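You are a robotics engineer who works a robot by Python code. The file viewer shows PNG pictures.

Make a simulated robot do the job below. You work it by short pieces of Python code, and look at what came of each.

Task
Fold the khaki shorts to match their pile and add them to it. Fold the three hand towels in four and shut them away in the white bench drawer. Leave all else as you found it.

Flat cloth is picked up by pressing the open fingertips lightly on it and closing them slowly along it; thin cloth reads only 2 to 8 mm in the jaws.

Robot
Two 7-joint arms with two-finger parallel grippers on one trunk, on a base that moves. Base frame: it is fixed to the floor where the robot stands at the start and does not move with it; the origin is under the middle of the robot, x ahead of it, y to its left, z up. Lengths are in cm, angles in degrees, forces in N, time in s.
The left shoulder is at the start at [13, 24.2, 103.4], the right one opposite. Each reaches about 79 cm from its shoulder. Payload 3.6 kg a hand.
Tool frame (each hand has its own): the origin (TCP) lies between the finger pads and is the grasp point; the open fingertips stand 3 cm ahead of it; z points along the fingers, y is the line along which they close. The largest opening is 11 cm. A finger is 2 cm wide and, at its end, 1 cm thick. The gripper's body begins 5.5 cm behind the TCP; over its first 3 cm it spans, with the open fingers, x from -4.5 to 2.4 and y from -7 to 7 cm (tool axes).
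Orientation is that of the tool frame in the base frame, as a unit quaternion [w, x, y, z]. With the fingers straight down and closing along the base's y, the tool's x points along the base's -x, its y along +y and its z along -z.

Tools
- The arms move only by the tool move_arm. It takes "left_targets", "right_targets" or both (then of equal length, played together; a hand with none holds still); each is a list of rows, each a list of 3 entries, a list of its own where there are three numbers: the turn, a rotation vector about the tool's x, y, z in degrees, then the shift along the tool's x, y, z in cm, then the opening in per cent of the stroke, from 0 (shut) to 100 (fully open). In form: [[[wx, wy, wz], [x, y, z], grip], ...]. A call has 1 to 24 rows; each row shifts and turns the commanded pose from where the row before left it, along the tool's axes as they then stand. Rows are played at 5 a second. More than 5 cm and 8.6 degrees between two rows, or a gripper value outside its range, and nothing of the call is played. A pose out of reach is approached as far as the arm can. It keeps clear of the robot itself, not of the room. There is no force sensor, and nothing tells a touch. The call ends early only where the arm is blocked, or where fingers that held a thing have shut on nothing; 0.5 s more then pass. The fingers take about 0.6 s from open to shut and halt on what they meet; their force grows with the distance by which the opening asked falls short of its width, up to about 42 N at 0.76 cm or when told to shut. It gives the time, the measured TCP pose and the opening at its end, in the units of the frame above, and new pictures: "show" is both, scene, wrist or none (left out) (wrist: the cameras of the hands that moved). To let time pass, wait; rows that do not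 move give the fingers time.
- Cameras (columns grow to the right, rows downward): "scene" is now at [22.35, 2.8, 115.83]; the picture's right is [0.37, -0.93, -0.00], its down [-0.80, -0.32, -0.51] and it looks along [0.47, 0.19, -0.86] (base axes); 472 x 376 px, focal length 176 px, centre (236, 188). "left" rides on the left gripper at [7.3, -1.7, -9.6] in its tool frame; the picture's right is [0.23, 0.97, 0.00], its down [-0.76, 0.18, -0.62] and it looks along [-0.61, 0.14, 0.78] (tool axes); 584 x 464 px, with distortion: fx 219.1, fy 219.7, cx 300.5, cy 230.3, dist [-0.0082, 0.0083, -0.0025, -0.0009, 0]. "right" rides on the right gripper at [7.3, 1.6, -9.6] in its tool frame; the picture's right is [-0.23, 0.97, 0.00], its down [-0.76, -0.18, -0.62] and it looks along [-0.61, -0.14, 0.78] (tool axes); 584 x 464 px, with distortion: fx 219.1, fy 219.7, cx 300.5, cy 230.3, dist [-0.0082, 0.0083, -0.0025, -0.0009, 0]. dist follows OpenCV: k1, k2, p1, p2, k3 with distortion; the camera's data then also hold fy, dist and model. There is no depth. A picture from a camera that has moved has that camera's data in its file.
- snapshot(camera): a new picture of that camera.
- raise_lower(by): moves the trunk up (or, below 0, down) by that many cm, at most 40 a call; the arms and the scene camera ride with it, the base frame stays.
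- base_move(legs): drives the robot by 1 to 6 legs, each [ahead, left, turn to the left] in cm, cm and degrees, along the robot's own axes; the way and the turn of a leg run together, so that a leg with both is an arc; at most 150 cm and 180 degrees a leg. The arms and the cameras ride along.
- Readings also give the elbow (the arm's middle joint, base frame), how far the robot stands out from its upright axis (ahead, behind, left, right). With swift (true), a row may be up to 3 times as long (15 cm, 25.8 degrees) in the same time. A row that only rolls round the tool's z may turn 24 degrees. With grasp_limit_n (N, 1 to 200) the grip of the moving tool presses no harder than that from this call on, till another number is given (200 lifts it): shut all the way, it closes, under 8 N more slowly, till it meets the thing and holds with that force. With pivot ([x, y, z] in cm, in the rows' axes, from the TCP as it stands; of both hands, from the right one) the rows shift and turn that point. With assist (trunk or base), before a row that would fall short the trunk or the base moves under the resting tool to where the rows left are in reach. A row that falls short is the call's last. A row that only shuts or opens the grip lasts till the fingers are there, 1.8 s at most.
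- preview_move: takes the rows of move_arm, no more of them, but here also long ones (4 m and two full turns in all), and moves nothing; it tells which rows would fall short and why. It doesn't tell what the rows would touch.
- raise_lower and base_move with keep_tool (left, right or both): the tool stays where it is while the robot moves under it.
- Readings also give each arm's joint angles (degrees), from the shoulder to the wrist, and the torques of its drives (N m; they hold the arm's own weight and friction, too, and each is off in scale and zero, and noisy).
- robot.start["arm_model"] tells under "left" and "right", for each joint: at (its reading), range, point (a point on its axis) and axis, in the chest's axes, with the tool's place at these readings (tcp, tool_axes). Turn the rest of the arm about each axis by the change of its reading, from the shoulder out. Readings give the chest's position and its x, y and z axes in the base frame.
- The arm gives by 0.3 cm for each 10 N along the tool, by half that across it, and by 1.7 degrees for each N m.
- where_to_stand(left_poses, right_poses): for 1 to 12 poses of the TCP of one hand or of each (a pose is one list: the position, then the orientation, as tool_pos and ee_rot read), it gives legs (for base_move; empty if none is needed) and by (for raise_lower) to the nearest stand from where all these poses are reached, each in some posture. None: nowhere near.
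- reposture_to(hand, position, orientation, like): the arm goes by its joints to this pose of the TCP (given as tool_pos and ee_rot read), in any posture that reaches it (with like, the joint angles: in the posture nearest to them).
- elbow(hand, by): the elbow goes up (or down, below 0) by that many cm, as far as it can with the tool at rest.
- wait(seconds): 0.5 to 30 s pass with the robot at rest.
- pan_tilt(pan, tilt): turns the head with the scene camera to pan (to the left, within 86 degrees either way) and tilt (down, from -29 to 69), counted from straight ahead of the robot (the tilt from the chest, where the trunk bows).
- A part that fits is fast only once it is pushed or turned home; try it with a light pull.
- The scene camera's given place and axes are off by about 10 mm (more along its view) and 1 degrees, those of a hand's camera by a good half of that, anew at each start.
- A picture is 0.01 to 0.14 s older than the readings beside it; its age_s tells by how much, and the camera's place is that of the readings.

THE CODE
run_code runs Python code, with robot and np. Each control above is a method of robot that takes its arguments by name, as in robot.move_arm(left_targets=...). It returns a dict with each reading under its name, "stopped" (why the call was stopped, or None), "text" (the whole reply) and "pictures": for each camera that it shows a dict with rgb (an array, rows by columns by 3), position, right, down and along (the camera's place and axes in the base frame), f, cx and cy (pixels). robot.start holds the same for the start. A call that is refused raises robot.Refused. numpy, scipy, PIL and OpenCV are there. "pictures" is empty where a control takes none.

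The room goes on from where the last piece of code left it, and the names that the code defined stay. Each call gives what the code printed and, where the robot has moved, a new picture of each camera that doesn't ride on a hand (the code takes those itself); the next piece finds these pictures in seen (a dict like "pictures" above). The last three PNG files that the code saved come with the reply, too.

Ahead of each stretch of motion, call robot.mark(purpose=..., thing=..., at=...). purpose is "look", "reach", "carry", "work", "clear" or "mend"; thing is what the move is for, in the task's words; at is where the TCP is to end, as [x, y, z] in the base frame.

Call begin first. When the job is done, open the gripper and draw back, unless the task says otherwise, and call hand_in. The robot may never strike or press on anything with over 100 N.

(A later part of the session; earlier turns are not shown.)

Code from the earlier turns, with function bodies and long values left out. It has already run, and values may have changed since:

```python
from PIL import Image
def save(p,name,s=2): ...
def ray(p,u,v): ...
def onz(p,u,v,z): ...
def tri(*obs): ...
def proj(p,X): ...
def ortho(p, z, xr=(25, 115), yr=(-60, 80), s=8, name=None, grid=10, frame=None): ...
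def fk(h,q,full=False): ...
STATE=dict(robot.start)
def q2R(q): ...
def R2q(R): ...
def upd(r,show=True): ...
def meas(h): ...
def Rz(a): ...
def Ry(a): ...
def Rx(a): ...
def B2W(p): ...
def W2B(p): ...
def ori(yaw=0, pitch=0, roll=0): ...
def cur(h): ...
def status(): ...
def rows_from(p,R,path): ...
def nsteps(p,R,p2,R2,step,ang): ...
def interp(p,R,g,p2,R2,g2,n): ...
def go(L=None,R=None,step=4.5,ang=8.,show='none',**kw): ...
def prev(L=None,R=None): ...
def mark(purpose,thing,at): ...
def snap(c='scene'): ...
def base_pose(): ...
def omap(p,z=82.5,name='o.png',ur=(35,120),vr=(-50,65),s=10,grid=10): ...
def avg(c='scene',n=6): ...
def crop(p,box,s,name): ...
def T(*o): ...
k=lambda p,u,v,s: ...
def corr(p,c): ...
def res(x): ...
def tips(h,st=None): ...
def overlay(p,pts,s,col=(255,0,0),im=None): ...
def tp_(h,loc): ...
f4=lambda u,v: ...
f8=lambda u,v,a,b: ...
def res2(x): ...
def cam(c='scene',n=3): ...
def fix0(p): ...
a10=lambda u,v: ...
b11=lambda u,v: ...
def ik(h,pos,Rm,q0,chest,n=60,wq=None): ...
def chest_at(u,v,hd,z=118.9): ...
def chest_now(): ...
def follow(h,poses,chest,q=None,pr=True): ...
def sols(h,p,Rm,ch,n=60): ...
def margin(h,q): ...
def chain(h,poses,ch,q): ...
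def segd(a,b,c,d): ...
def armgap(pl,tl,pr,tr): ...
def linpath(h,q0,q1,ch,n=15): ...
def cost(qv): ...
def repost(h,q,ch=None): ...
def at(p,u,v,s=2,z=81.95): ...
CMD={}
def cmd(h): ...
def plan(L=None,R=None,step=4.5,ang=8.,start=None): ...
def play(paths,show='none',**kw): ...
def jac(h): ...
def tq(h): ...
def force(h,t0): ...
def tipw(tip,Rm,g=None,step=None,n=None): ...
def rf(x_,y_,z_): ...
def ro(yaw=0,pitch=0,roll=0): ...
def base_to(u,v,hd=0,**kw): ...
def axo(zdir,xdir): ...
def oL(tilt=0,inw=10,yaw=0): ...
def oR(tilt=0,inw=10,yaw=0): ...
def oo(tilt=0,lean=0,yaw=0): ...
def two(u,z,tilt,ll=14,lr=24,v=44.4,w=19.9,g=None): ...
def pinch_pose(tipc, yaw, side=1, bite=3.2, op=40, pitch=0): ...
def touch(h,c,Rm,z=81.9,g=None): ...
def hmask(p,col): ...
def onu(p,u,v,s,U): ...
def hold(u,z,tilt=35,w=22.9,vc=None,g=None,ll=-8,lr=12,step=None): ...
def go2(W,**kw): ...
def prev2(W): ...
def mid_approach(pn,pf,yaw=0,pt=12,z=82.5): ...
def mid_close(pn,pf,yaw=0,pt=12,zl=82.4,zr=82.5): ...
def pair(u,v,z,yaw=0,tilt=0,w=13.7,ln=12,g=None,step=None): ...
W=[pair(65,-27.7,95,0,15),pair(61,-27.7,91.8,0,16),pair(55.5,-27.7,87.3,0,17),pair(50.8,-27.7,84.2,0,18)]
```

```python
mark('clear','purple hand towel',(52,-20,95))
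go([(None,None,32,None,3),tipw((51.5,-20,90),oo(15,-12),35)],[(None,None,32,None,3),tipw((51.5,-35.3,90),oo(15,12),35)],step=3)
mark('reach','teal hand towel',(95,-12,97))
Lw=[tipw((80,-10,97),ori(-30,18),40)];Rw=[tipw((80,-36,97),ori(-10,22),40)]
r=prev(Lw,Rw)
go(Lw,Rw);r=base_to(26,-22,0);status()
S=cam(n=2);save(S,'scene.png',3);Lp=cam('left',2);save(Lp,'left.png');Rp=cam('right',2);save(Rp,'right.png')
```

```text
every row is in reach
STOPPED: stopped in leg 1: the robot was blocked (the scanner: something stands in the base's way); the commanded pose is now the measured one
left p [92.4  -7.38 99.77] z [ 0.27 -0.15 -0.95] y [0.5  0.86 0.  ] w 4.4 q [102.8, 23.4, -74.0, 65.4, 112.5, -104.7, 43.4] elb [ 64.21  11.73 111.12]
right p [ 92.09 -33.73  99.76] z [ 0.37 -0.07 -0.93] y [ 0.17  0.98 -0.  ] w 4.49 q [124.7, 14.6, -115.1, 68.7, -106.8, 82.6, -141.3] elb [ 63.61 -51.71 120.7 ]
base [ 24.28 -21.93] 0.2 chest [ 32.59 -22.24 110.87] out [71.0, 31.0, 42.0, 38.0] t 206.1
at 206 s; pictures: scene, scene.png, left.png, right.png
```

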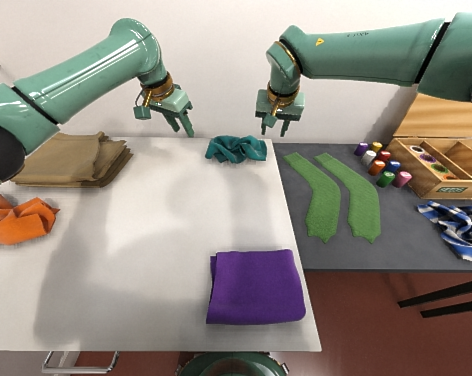

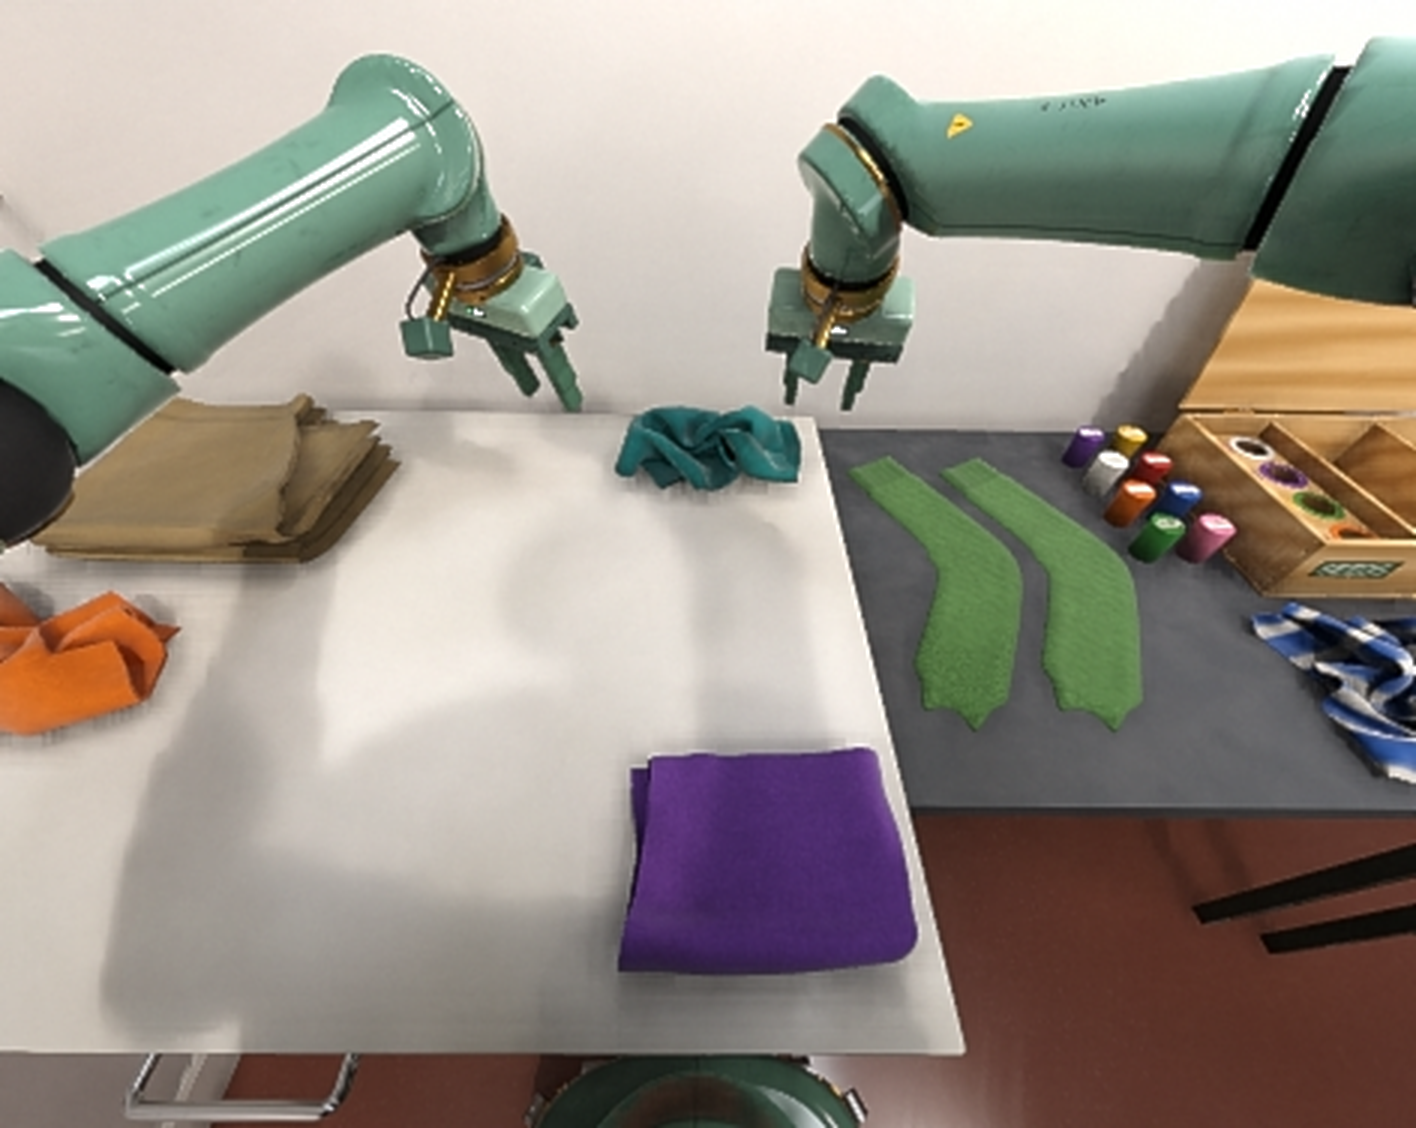

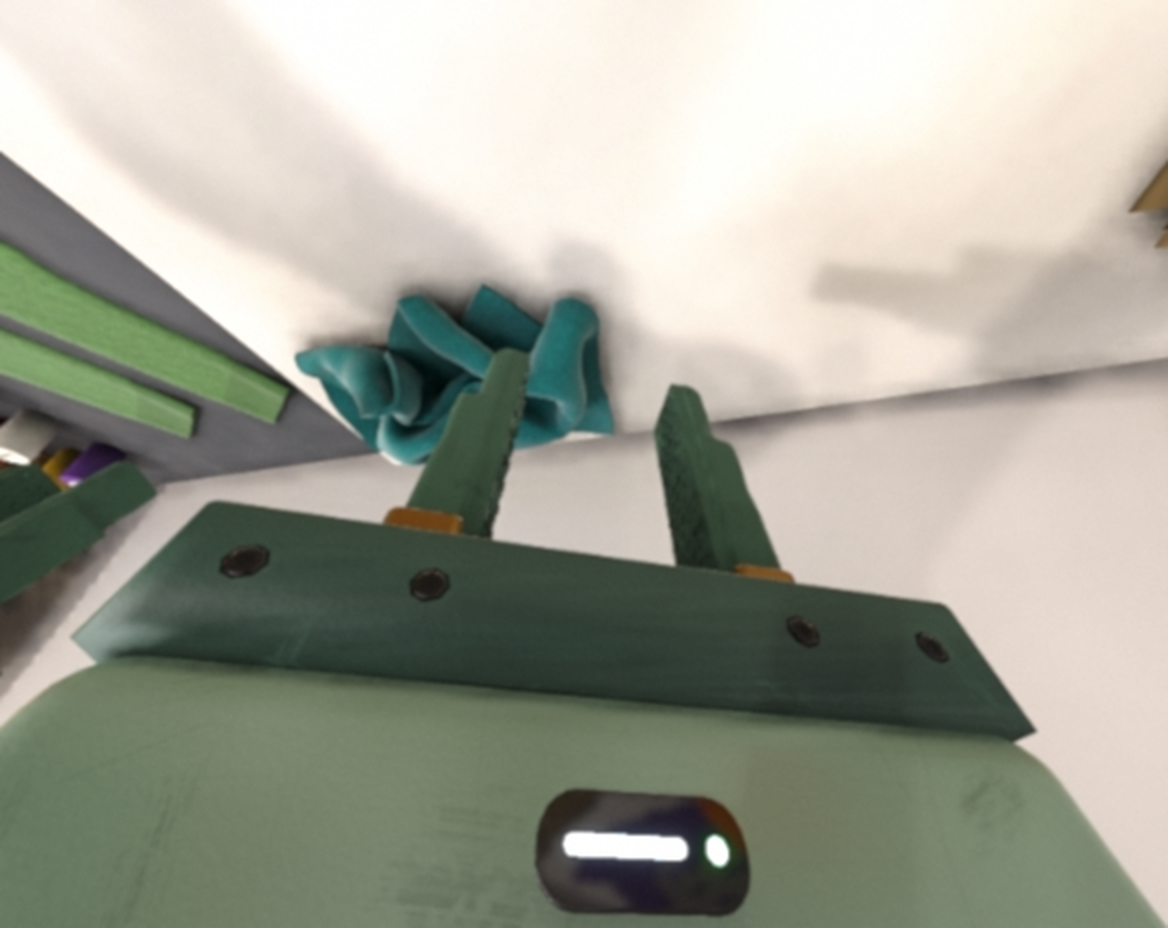

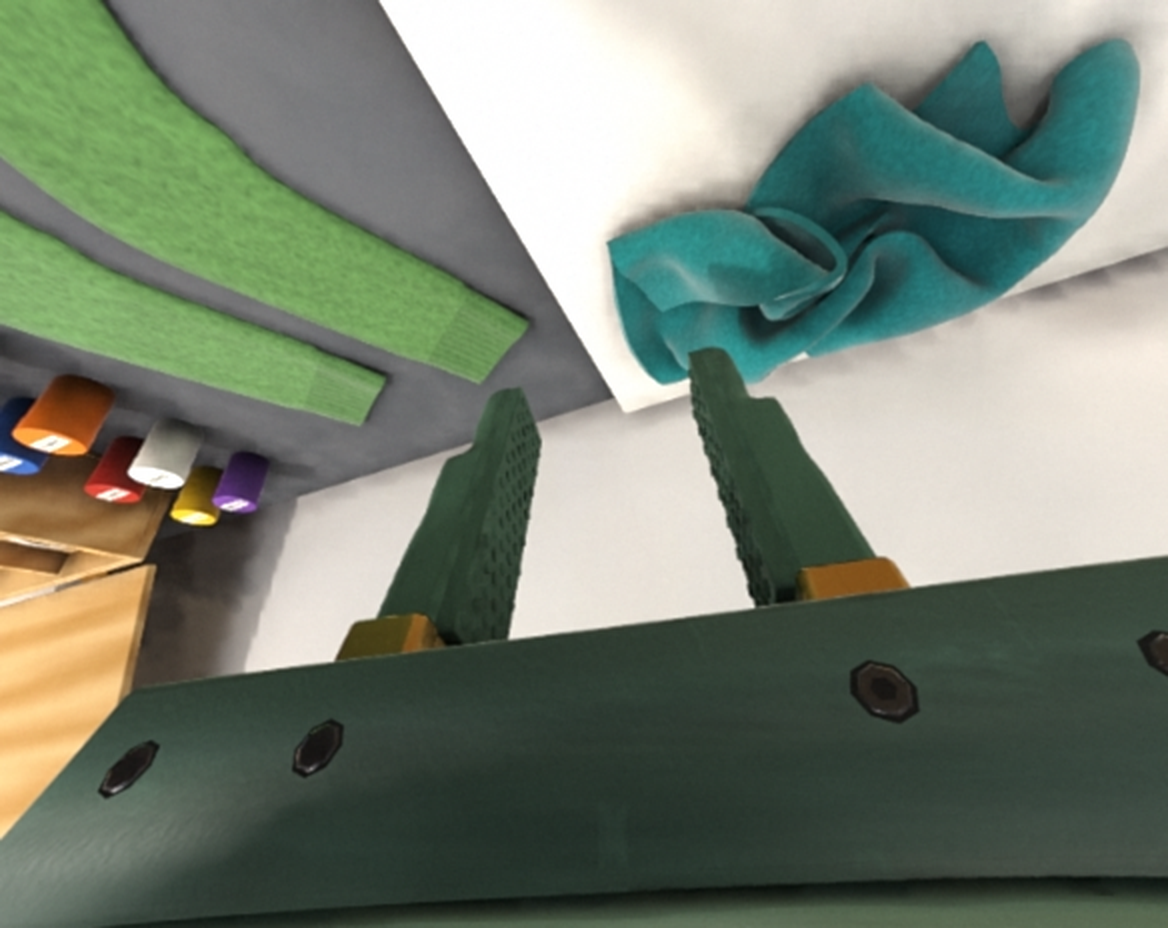

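```python
Rp=cam('right',6);Lp=cam('left',6);S=cam(n=8)
def enh(im,g=0.6):
    a=np.asarray(im).astype(float)/255;a=np.clip(a*1.3,0,1)**g;return Image.fromarray((a*255).astype(np.uint8))
enh(crop(Rp,(295,10,580,200),5,'a.png')).save('a.png')
enh(crop(Lp,(140,130,320,240),7,'b.png')).save('b.png')
enh(crop(S,(198,128,275,170),16,'c.png')).save('c.png')
```

```text
at 206 s; pictures: a.png, b.png, c.png
```

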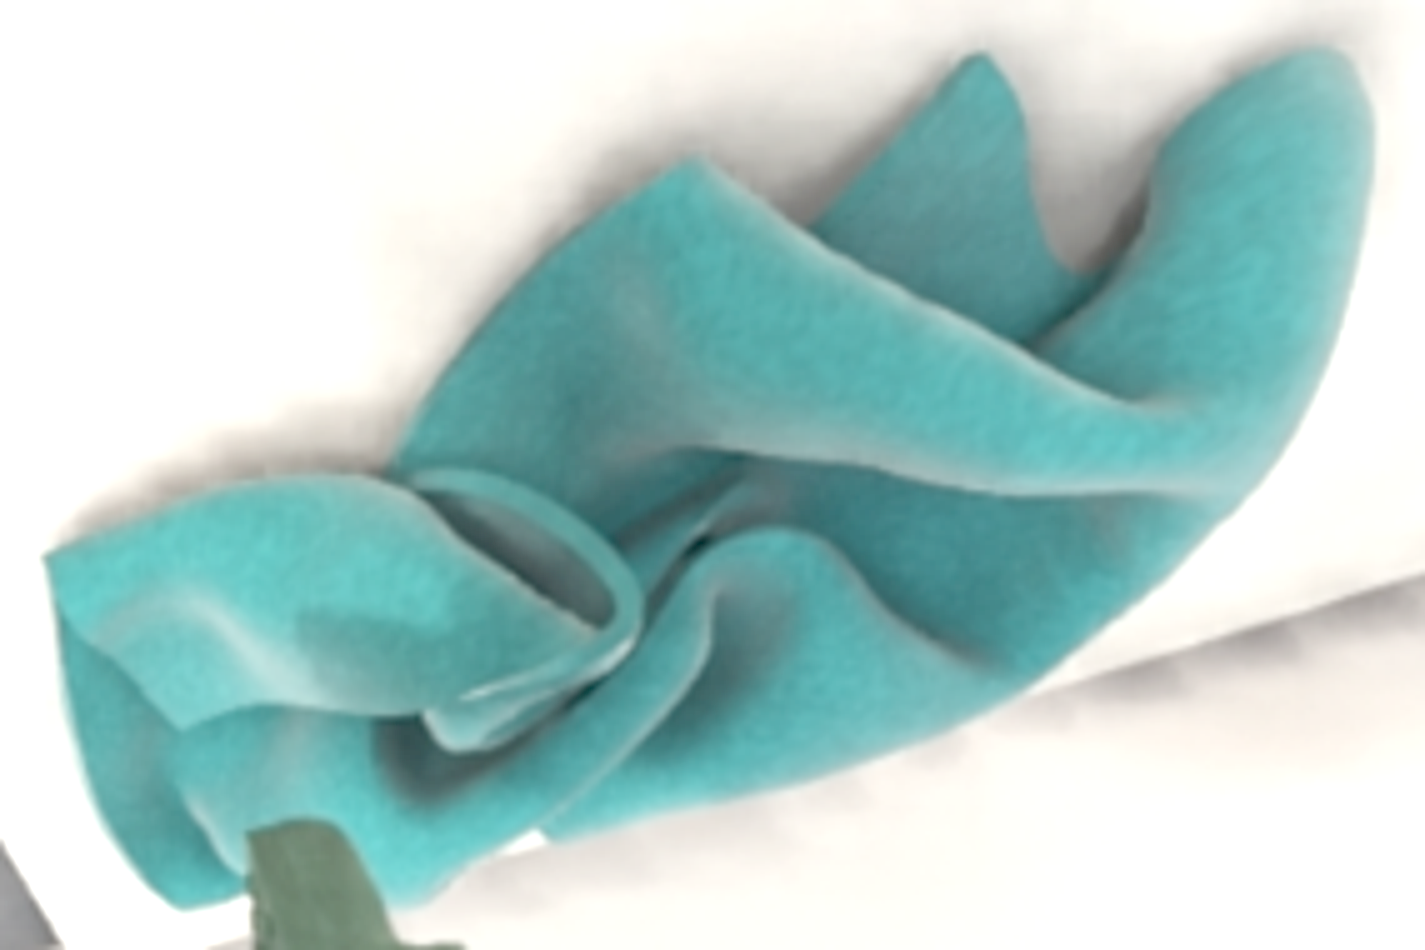

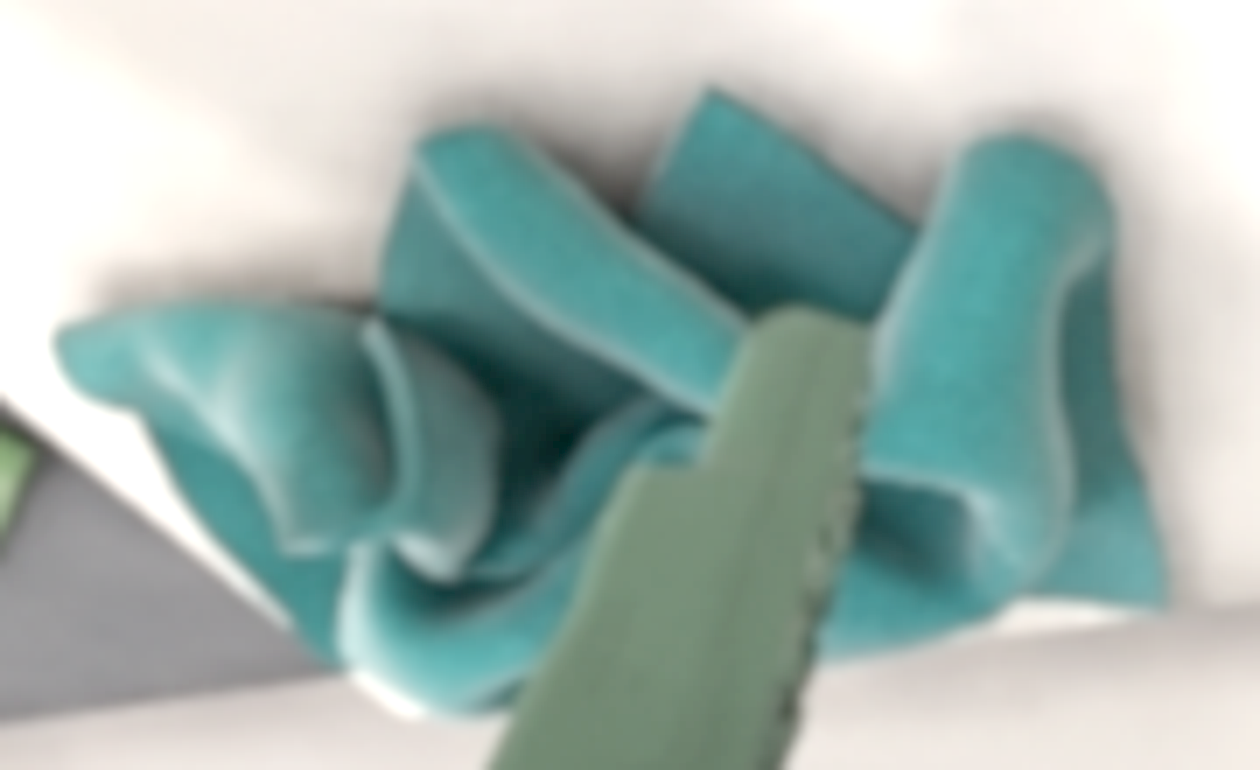

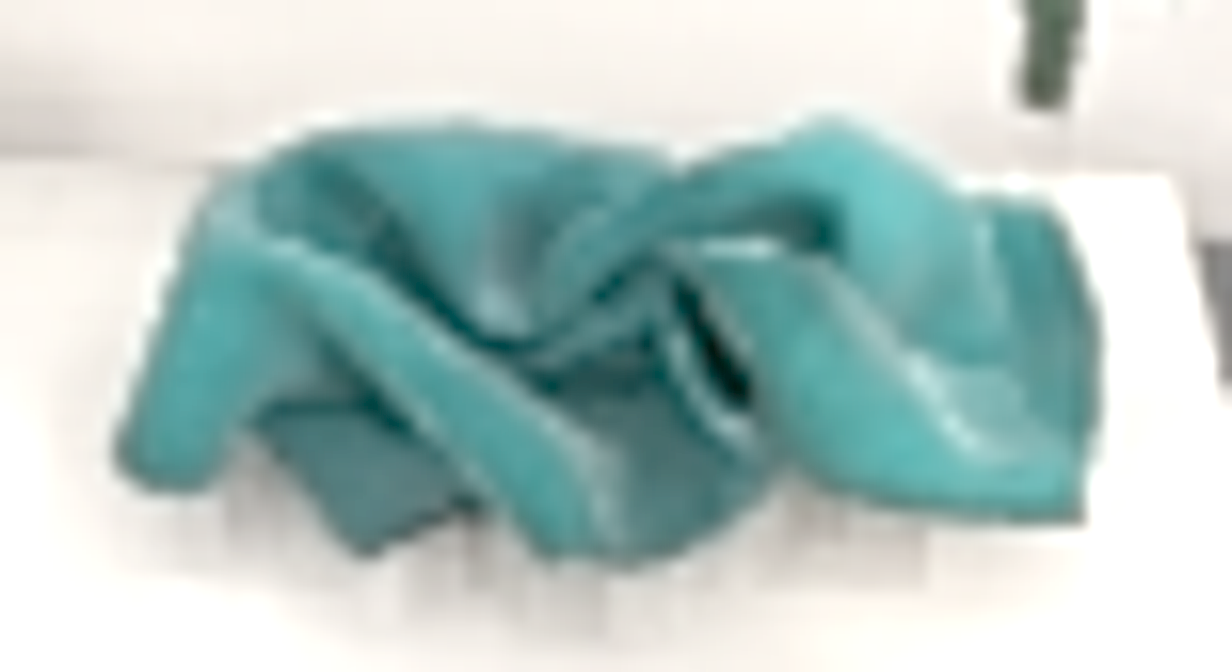

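```python
A=lambda u,v:(Rp,(u+.5)/5-.5+295,(v+.5)/5-.5+10)
Bq=lambda u,v:(Lp,(u+.5)/7-.5+140,(v+.5)/7-.5+130)
Cq=lambda u,v:(S,(u+.5)/16-.5+198,(v+.5)/16-.5+128)
c1,e=T(A(982,52),Bq(708,88),Cq(365,555));print('c1',c1,e)
print('c2',W2B(onz(*Bq(1165,605),82.2)),'c3',T(A(182,730),Cq(950,362)),'fold',T(A(45,555),Cq(1082,520)))
print('edges',W2B(onz(*Bq(912,232),82.2)),W2B(onz(*Bq(640,210),82.2)),W2B(onz(*A(815,222),82.2)),W2B(onz(*A(1075,270),82.2)))
print('ridge',T(A(695,158),Bq(420,150)),'left roll',T(A(1325,48),Bq(1015,135)))
for yaw,pt in [(-55,25),(-55,30),(-45,25)]:
    c,c2_,Rm=pinch_pose(c1,yaw,1,3.0,40,pt)
    print(yaw,pt,c,end=' ');prev([tipw(c+[0,0,86],Rm),tipw(c+[0,0,82.2],Rm),tipw(c2_+[0,0,82.2],Rm)])
```

```text
c1 [ 96.61 -17.64  82.57] [0.05, 0.12, 0.16]
c2 [113.54 -14.2   82.2 ] c3 (array([105.6 , -32.62,  81.49]), [0.52, 0.52]) fold (array([ 98.42, -34.58,  82.33]), [0.02, 0.02])
edges [100.82 -15.68  82.2 ] [ 98.97 -20.77  82.2 ] [ 98.42 -19.48  82.2 ] [101.5  -14.49  82.2 ]
ridge (array([ 95.43, -22.52,  84.18]), [0.11, 0.11]) left roll (array([ 98.81, -12.61,  82.92]), [0.02, 0.02])
-55 25 [ 97.26 -17.18   0.  ] every row is in reach
-55 30 [ 97.26 -17.18   0.  ] every row is in reach
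-45 25 [ 97.17 -17.08   0.  ] every row is in reach
at 206 s; pictures: scene
```

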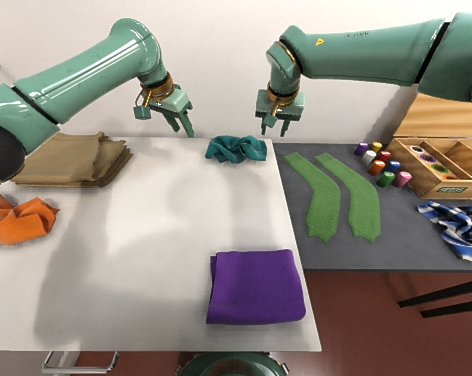

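```python
yaw=-58
c,c2_,Rm=pinch_pose(c1+np.array([0.53,-0.85,0])*0.9,yaw,1,2.9,38,25)
Lw=[tipw(c+[-1,1.5,88],Rm,38),tipw(c+[0,0,83.8],Rm,38)]
if 'every row' in prev(Lw+[tipw(c2_+[0,0,82.2],Rm)])['text']:
    mark('work','teal hand towel',c+[0,0,85])
    go(Lw,[tipw((86,-36,97),ori(-10,20),40),None]);f=touch('left',c,Rm,82.25)
    Lp=cam('left',2);save(Lp,'left.png');Rp=cam('right',2);save(Rp,'right.png');status()
```

```text
left hand would fall short: row 3 (row 3: the arm is stretched; short by 1.7 cm and 0.0 degrees; the last pose is in reach with the trunk moved by -15.0 cm; with assist the robot looks for a place from which the rows are in reach)
at 206 s; pictures: scene
```

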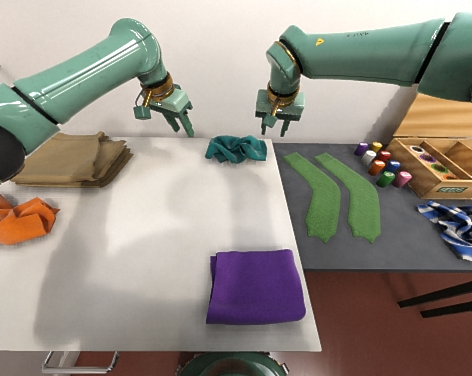

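```python
yaw=-52
c,c2_,Rm=pinch_pose(c1+np.array([0.61,-0.79,0])*1.3,yaw,1,2.9,38,30)
Lw=[tipw(c+[-1.2,1.5,88],Rm,38),tipw(c+[0,0,83.8],Rm,38)]
if 'every row' in prev(Lw+[tipw(c2_+[0,0,82.2],Rm)])['text']:
    mark('work','teal hand towel',c+[0,0,85])
    go(Lw);f=touch('left',c,Rm,82.35)
    Lp=cam('left',2);save(Lp,'left.png');Rp=cam('right',2);save(Rp,'right.png');status()
```

```text
every row is in reach
left touch [ 97.12 -16.99  84.95] [ 97.15 -17.02  85.2 ] [ 4.87 -1.72  0.85]
left p [ 97.15 -17.02  85.2 ] z [ 0.31 -0.4  -0.87] y [ 0.79  0.62 -0.  ] w 4.11 q [86.6, 5.4, -65.5, 38.2, 95.5, -74.3, -5.1] elb [ 64.78   2.23 102.79]
right p [ 92.05 -33.73  99.8 ] z [ 0.37 -0.07 -0.93] y [ 0.17  0.98 -0.  ] w 4.49 q [124.7, 14.6, -115.1, 68.7, -106.8, 82.6, -141.3] elb [ 63.61 -51.71 120.7 ]
base [ 24.28 -21.93] 0.2 chest [ 32.54 -22.25 110.88] out [77.0, 31.0, 32.0, 38.0] t 209.5
at 209 s; pictures: scene, left.png, right.png
```

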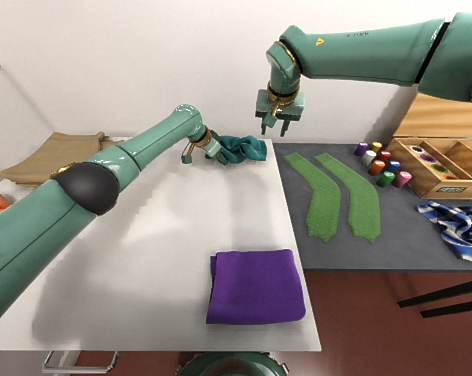

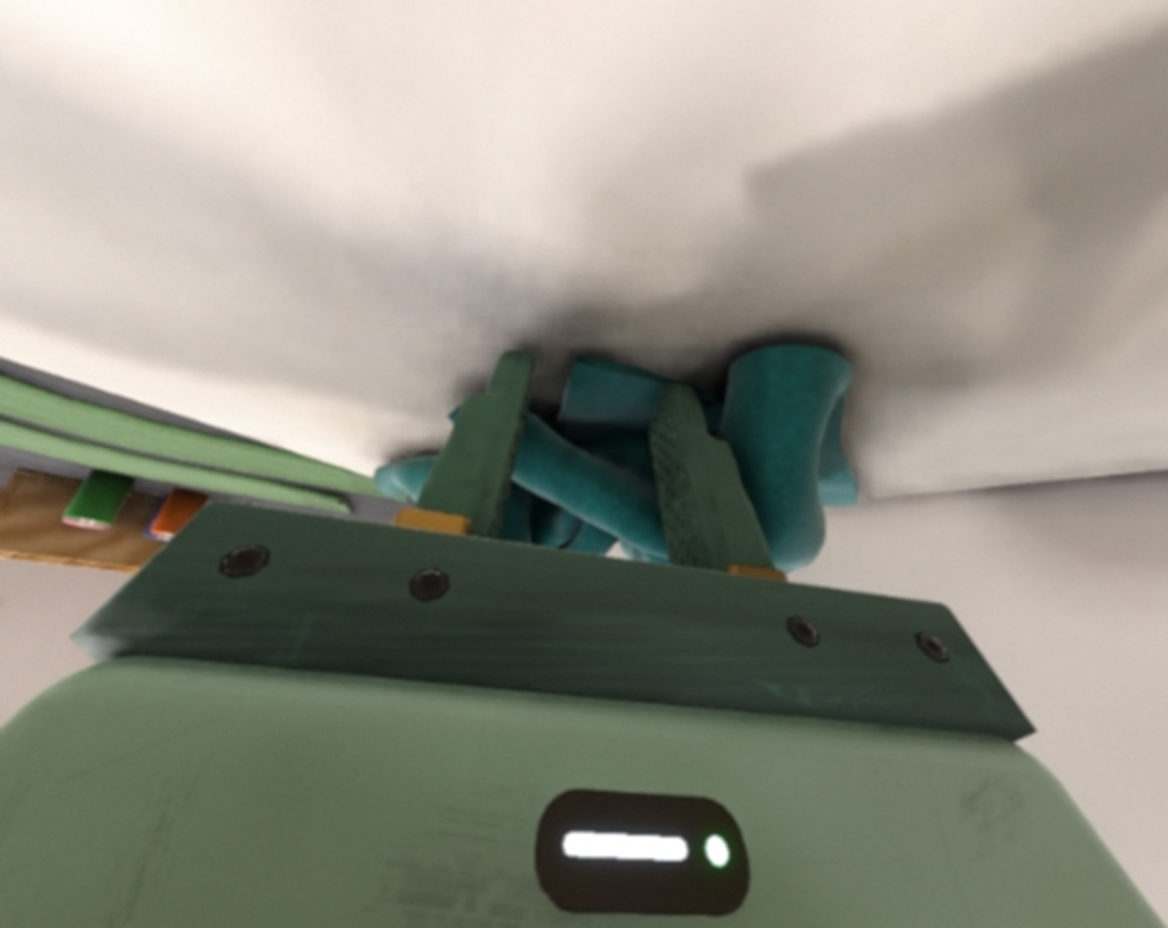

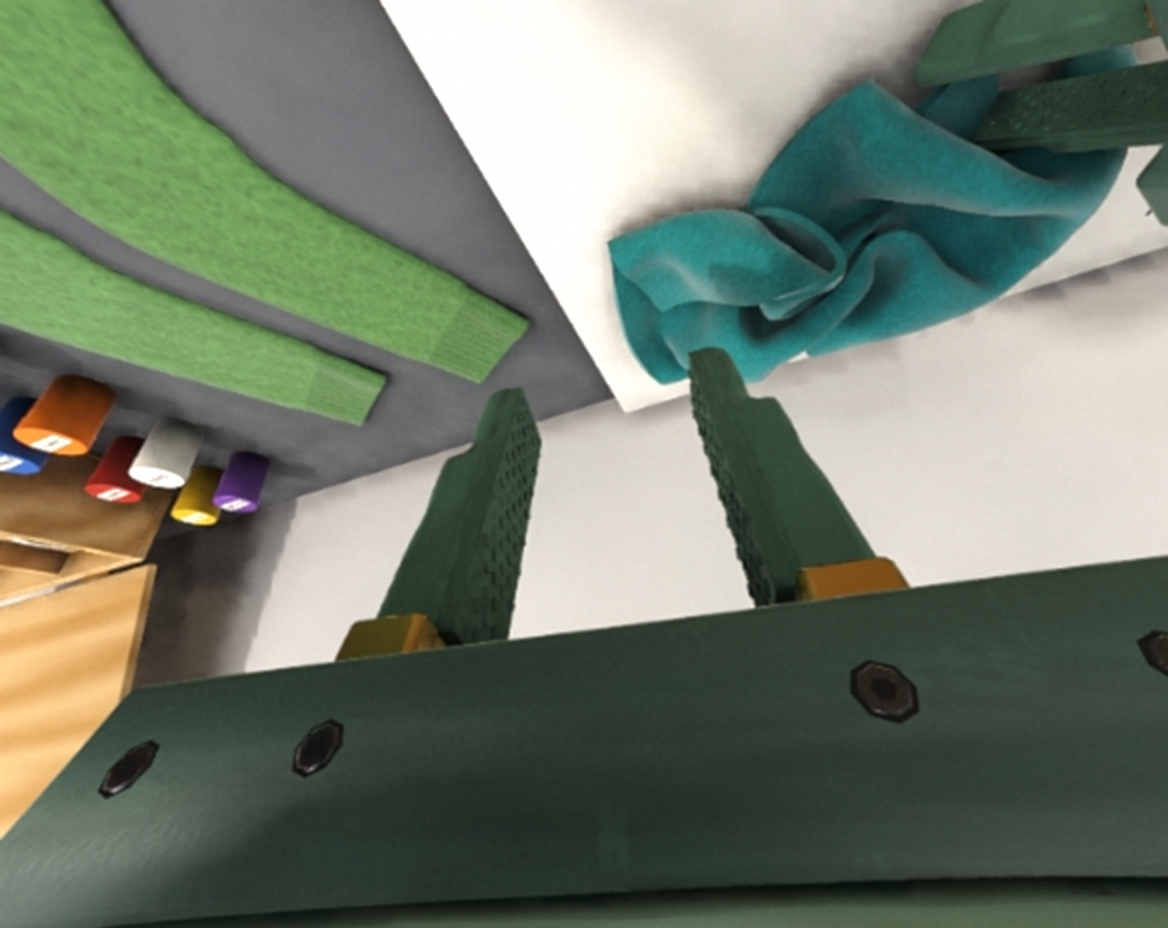

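```python
go([tipw(c2_+[0,0,82.28],Rm,0,None,6),(None,None,0,None,2)])
print(STATE['left_gripper_width'])
if STATE['left_gripper_width']>0.15:
    go([tipw((93,-14.5,84.5),ori(-52,28)),tipw((72,-3,86),ori(-60,12))],step=3)
    print(STATE['left_gripper_width'])
S=cam(n=2);save(S,'scene.png',3);Lp=cam('left',2);save(Lp,'left.png');Rp=cam('right',2);save(Rp,'right.png')
```

```text
0.33
0.33
at 214 s; pictures: scene, scene.png, left.png, right.png
```

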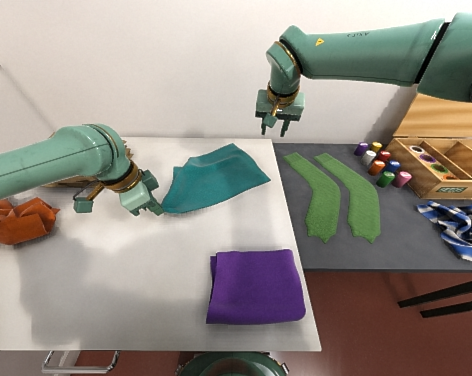

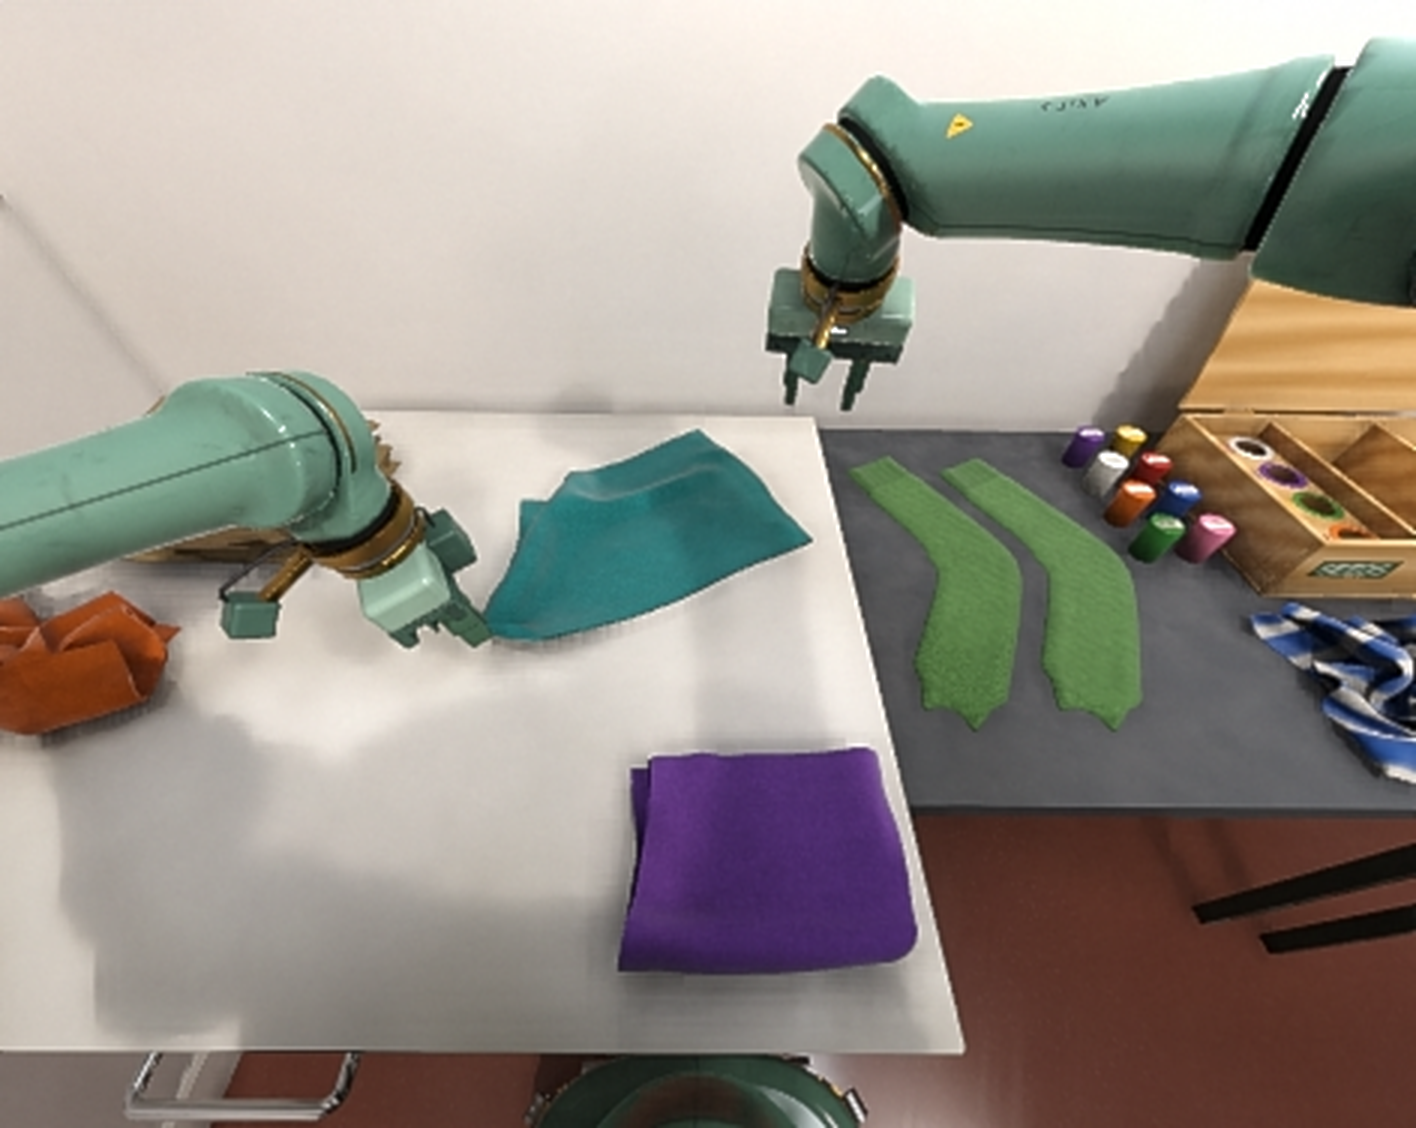

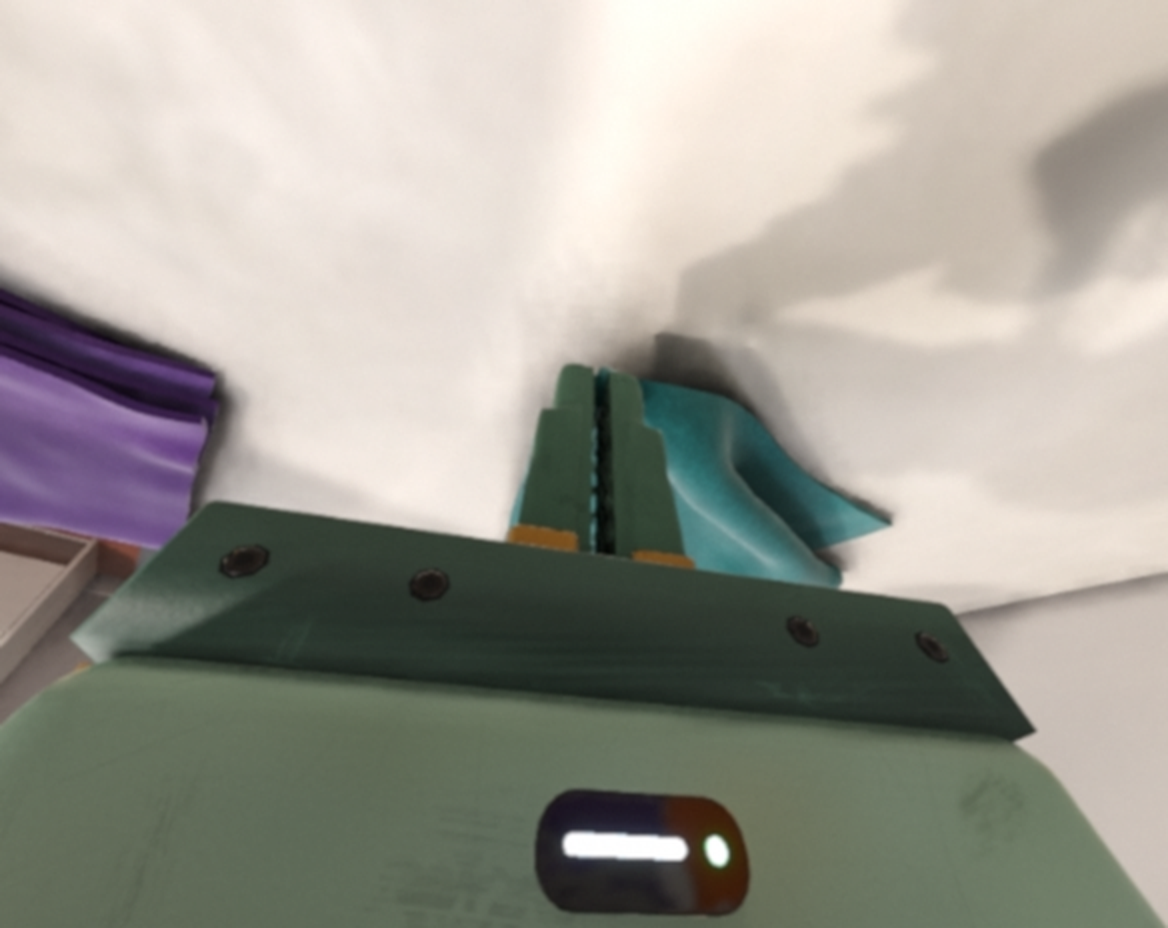

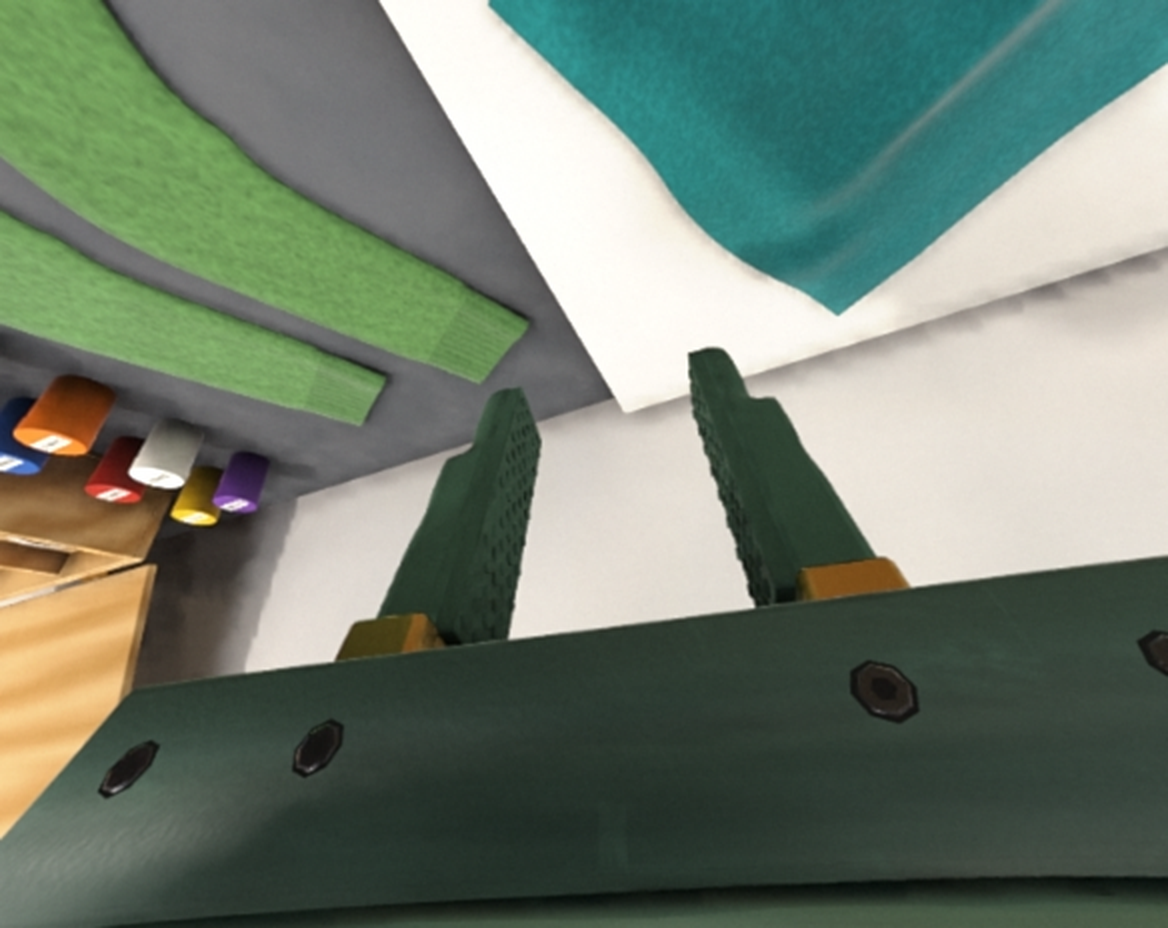

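```python
print(at(S,521,500,3,82.2),at(S,812,541,3,82.2),at(S,699,430,3,82.2))
mark('work','teal hand towel',(56,6,89))
r=base_to(19,-10,22,keep_tool='left');status()
Lw=[tipw((55,7,85.5),ori(-65,12))];Rw=[tipw((81,1,92),ori(-10,5),40)]
if 'every row' in prev(Lw,Rw)['text']:
    go(Lw,Rw,step=3);status()
S=cam(n=2);save(S,'scene.png',3);Lp=cam('left',2);save(Lp,'left.png');Rp=cam('right',2);save(Rp,'right.png')
```

```text
[94.2  -0.54 82.2 ] [ 87.77 -35.18  82.2 ] [109.78 -22.05  82.2 ]
left p [71.89 -3.02 89.02] z [ 0.1  -0.18 -0.98] y [ 0.87  0.49 -0.  ] w 0.33 q [92.1, 4.6, -80.7, 81.3, 110.2, -102.0, 28.6] elb [ 52.08  23.   105.01]
right p [88.34 -2.44 99.75] z [ 0.38  0.05 -0.93] y [-0.13  0.99 -0.  ] w 4.49 q [124.7, 14.6, -115.1, 68.7, -106.8, 82.6, -141.3] elb [ 66.68 -28.21 120.69]
base [ 20.55 -12.04] 17.4 chest [ 28.15  -9.6  110.92] out [70.0, 30.0, 30.0, 38.0] t 217.1
every row is in reach
left p [54.74  7.5  88.44] z [ 0.09 -0.19 -0.98] y [0.91 0.42 0.  ] w 0.33 q [90.1, 37.6, -83.6, 130.0, 110.1, -100.4, 39.7] elb [ 42.11  37.88 104.91]
right p [80.71  1.09 94.98] z [ 0.09 -0.02 -1.  ] y [ 0.17  0.99 -0.  ] w 4.49 q [119.8, 8.0, -113.2, 65.9, -99.2, 93.2, -127.0] elb [ 66.66 -24.46 118.41]
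base [ 20.55 -12.04] 17.4 chest [ 28.15  -9.62 110.92] out [66.0, 30.0, 47.0, 34.0] t 219.0
at 219 s; pictures: scene, scene.png, left.png, right.png
```

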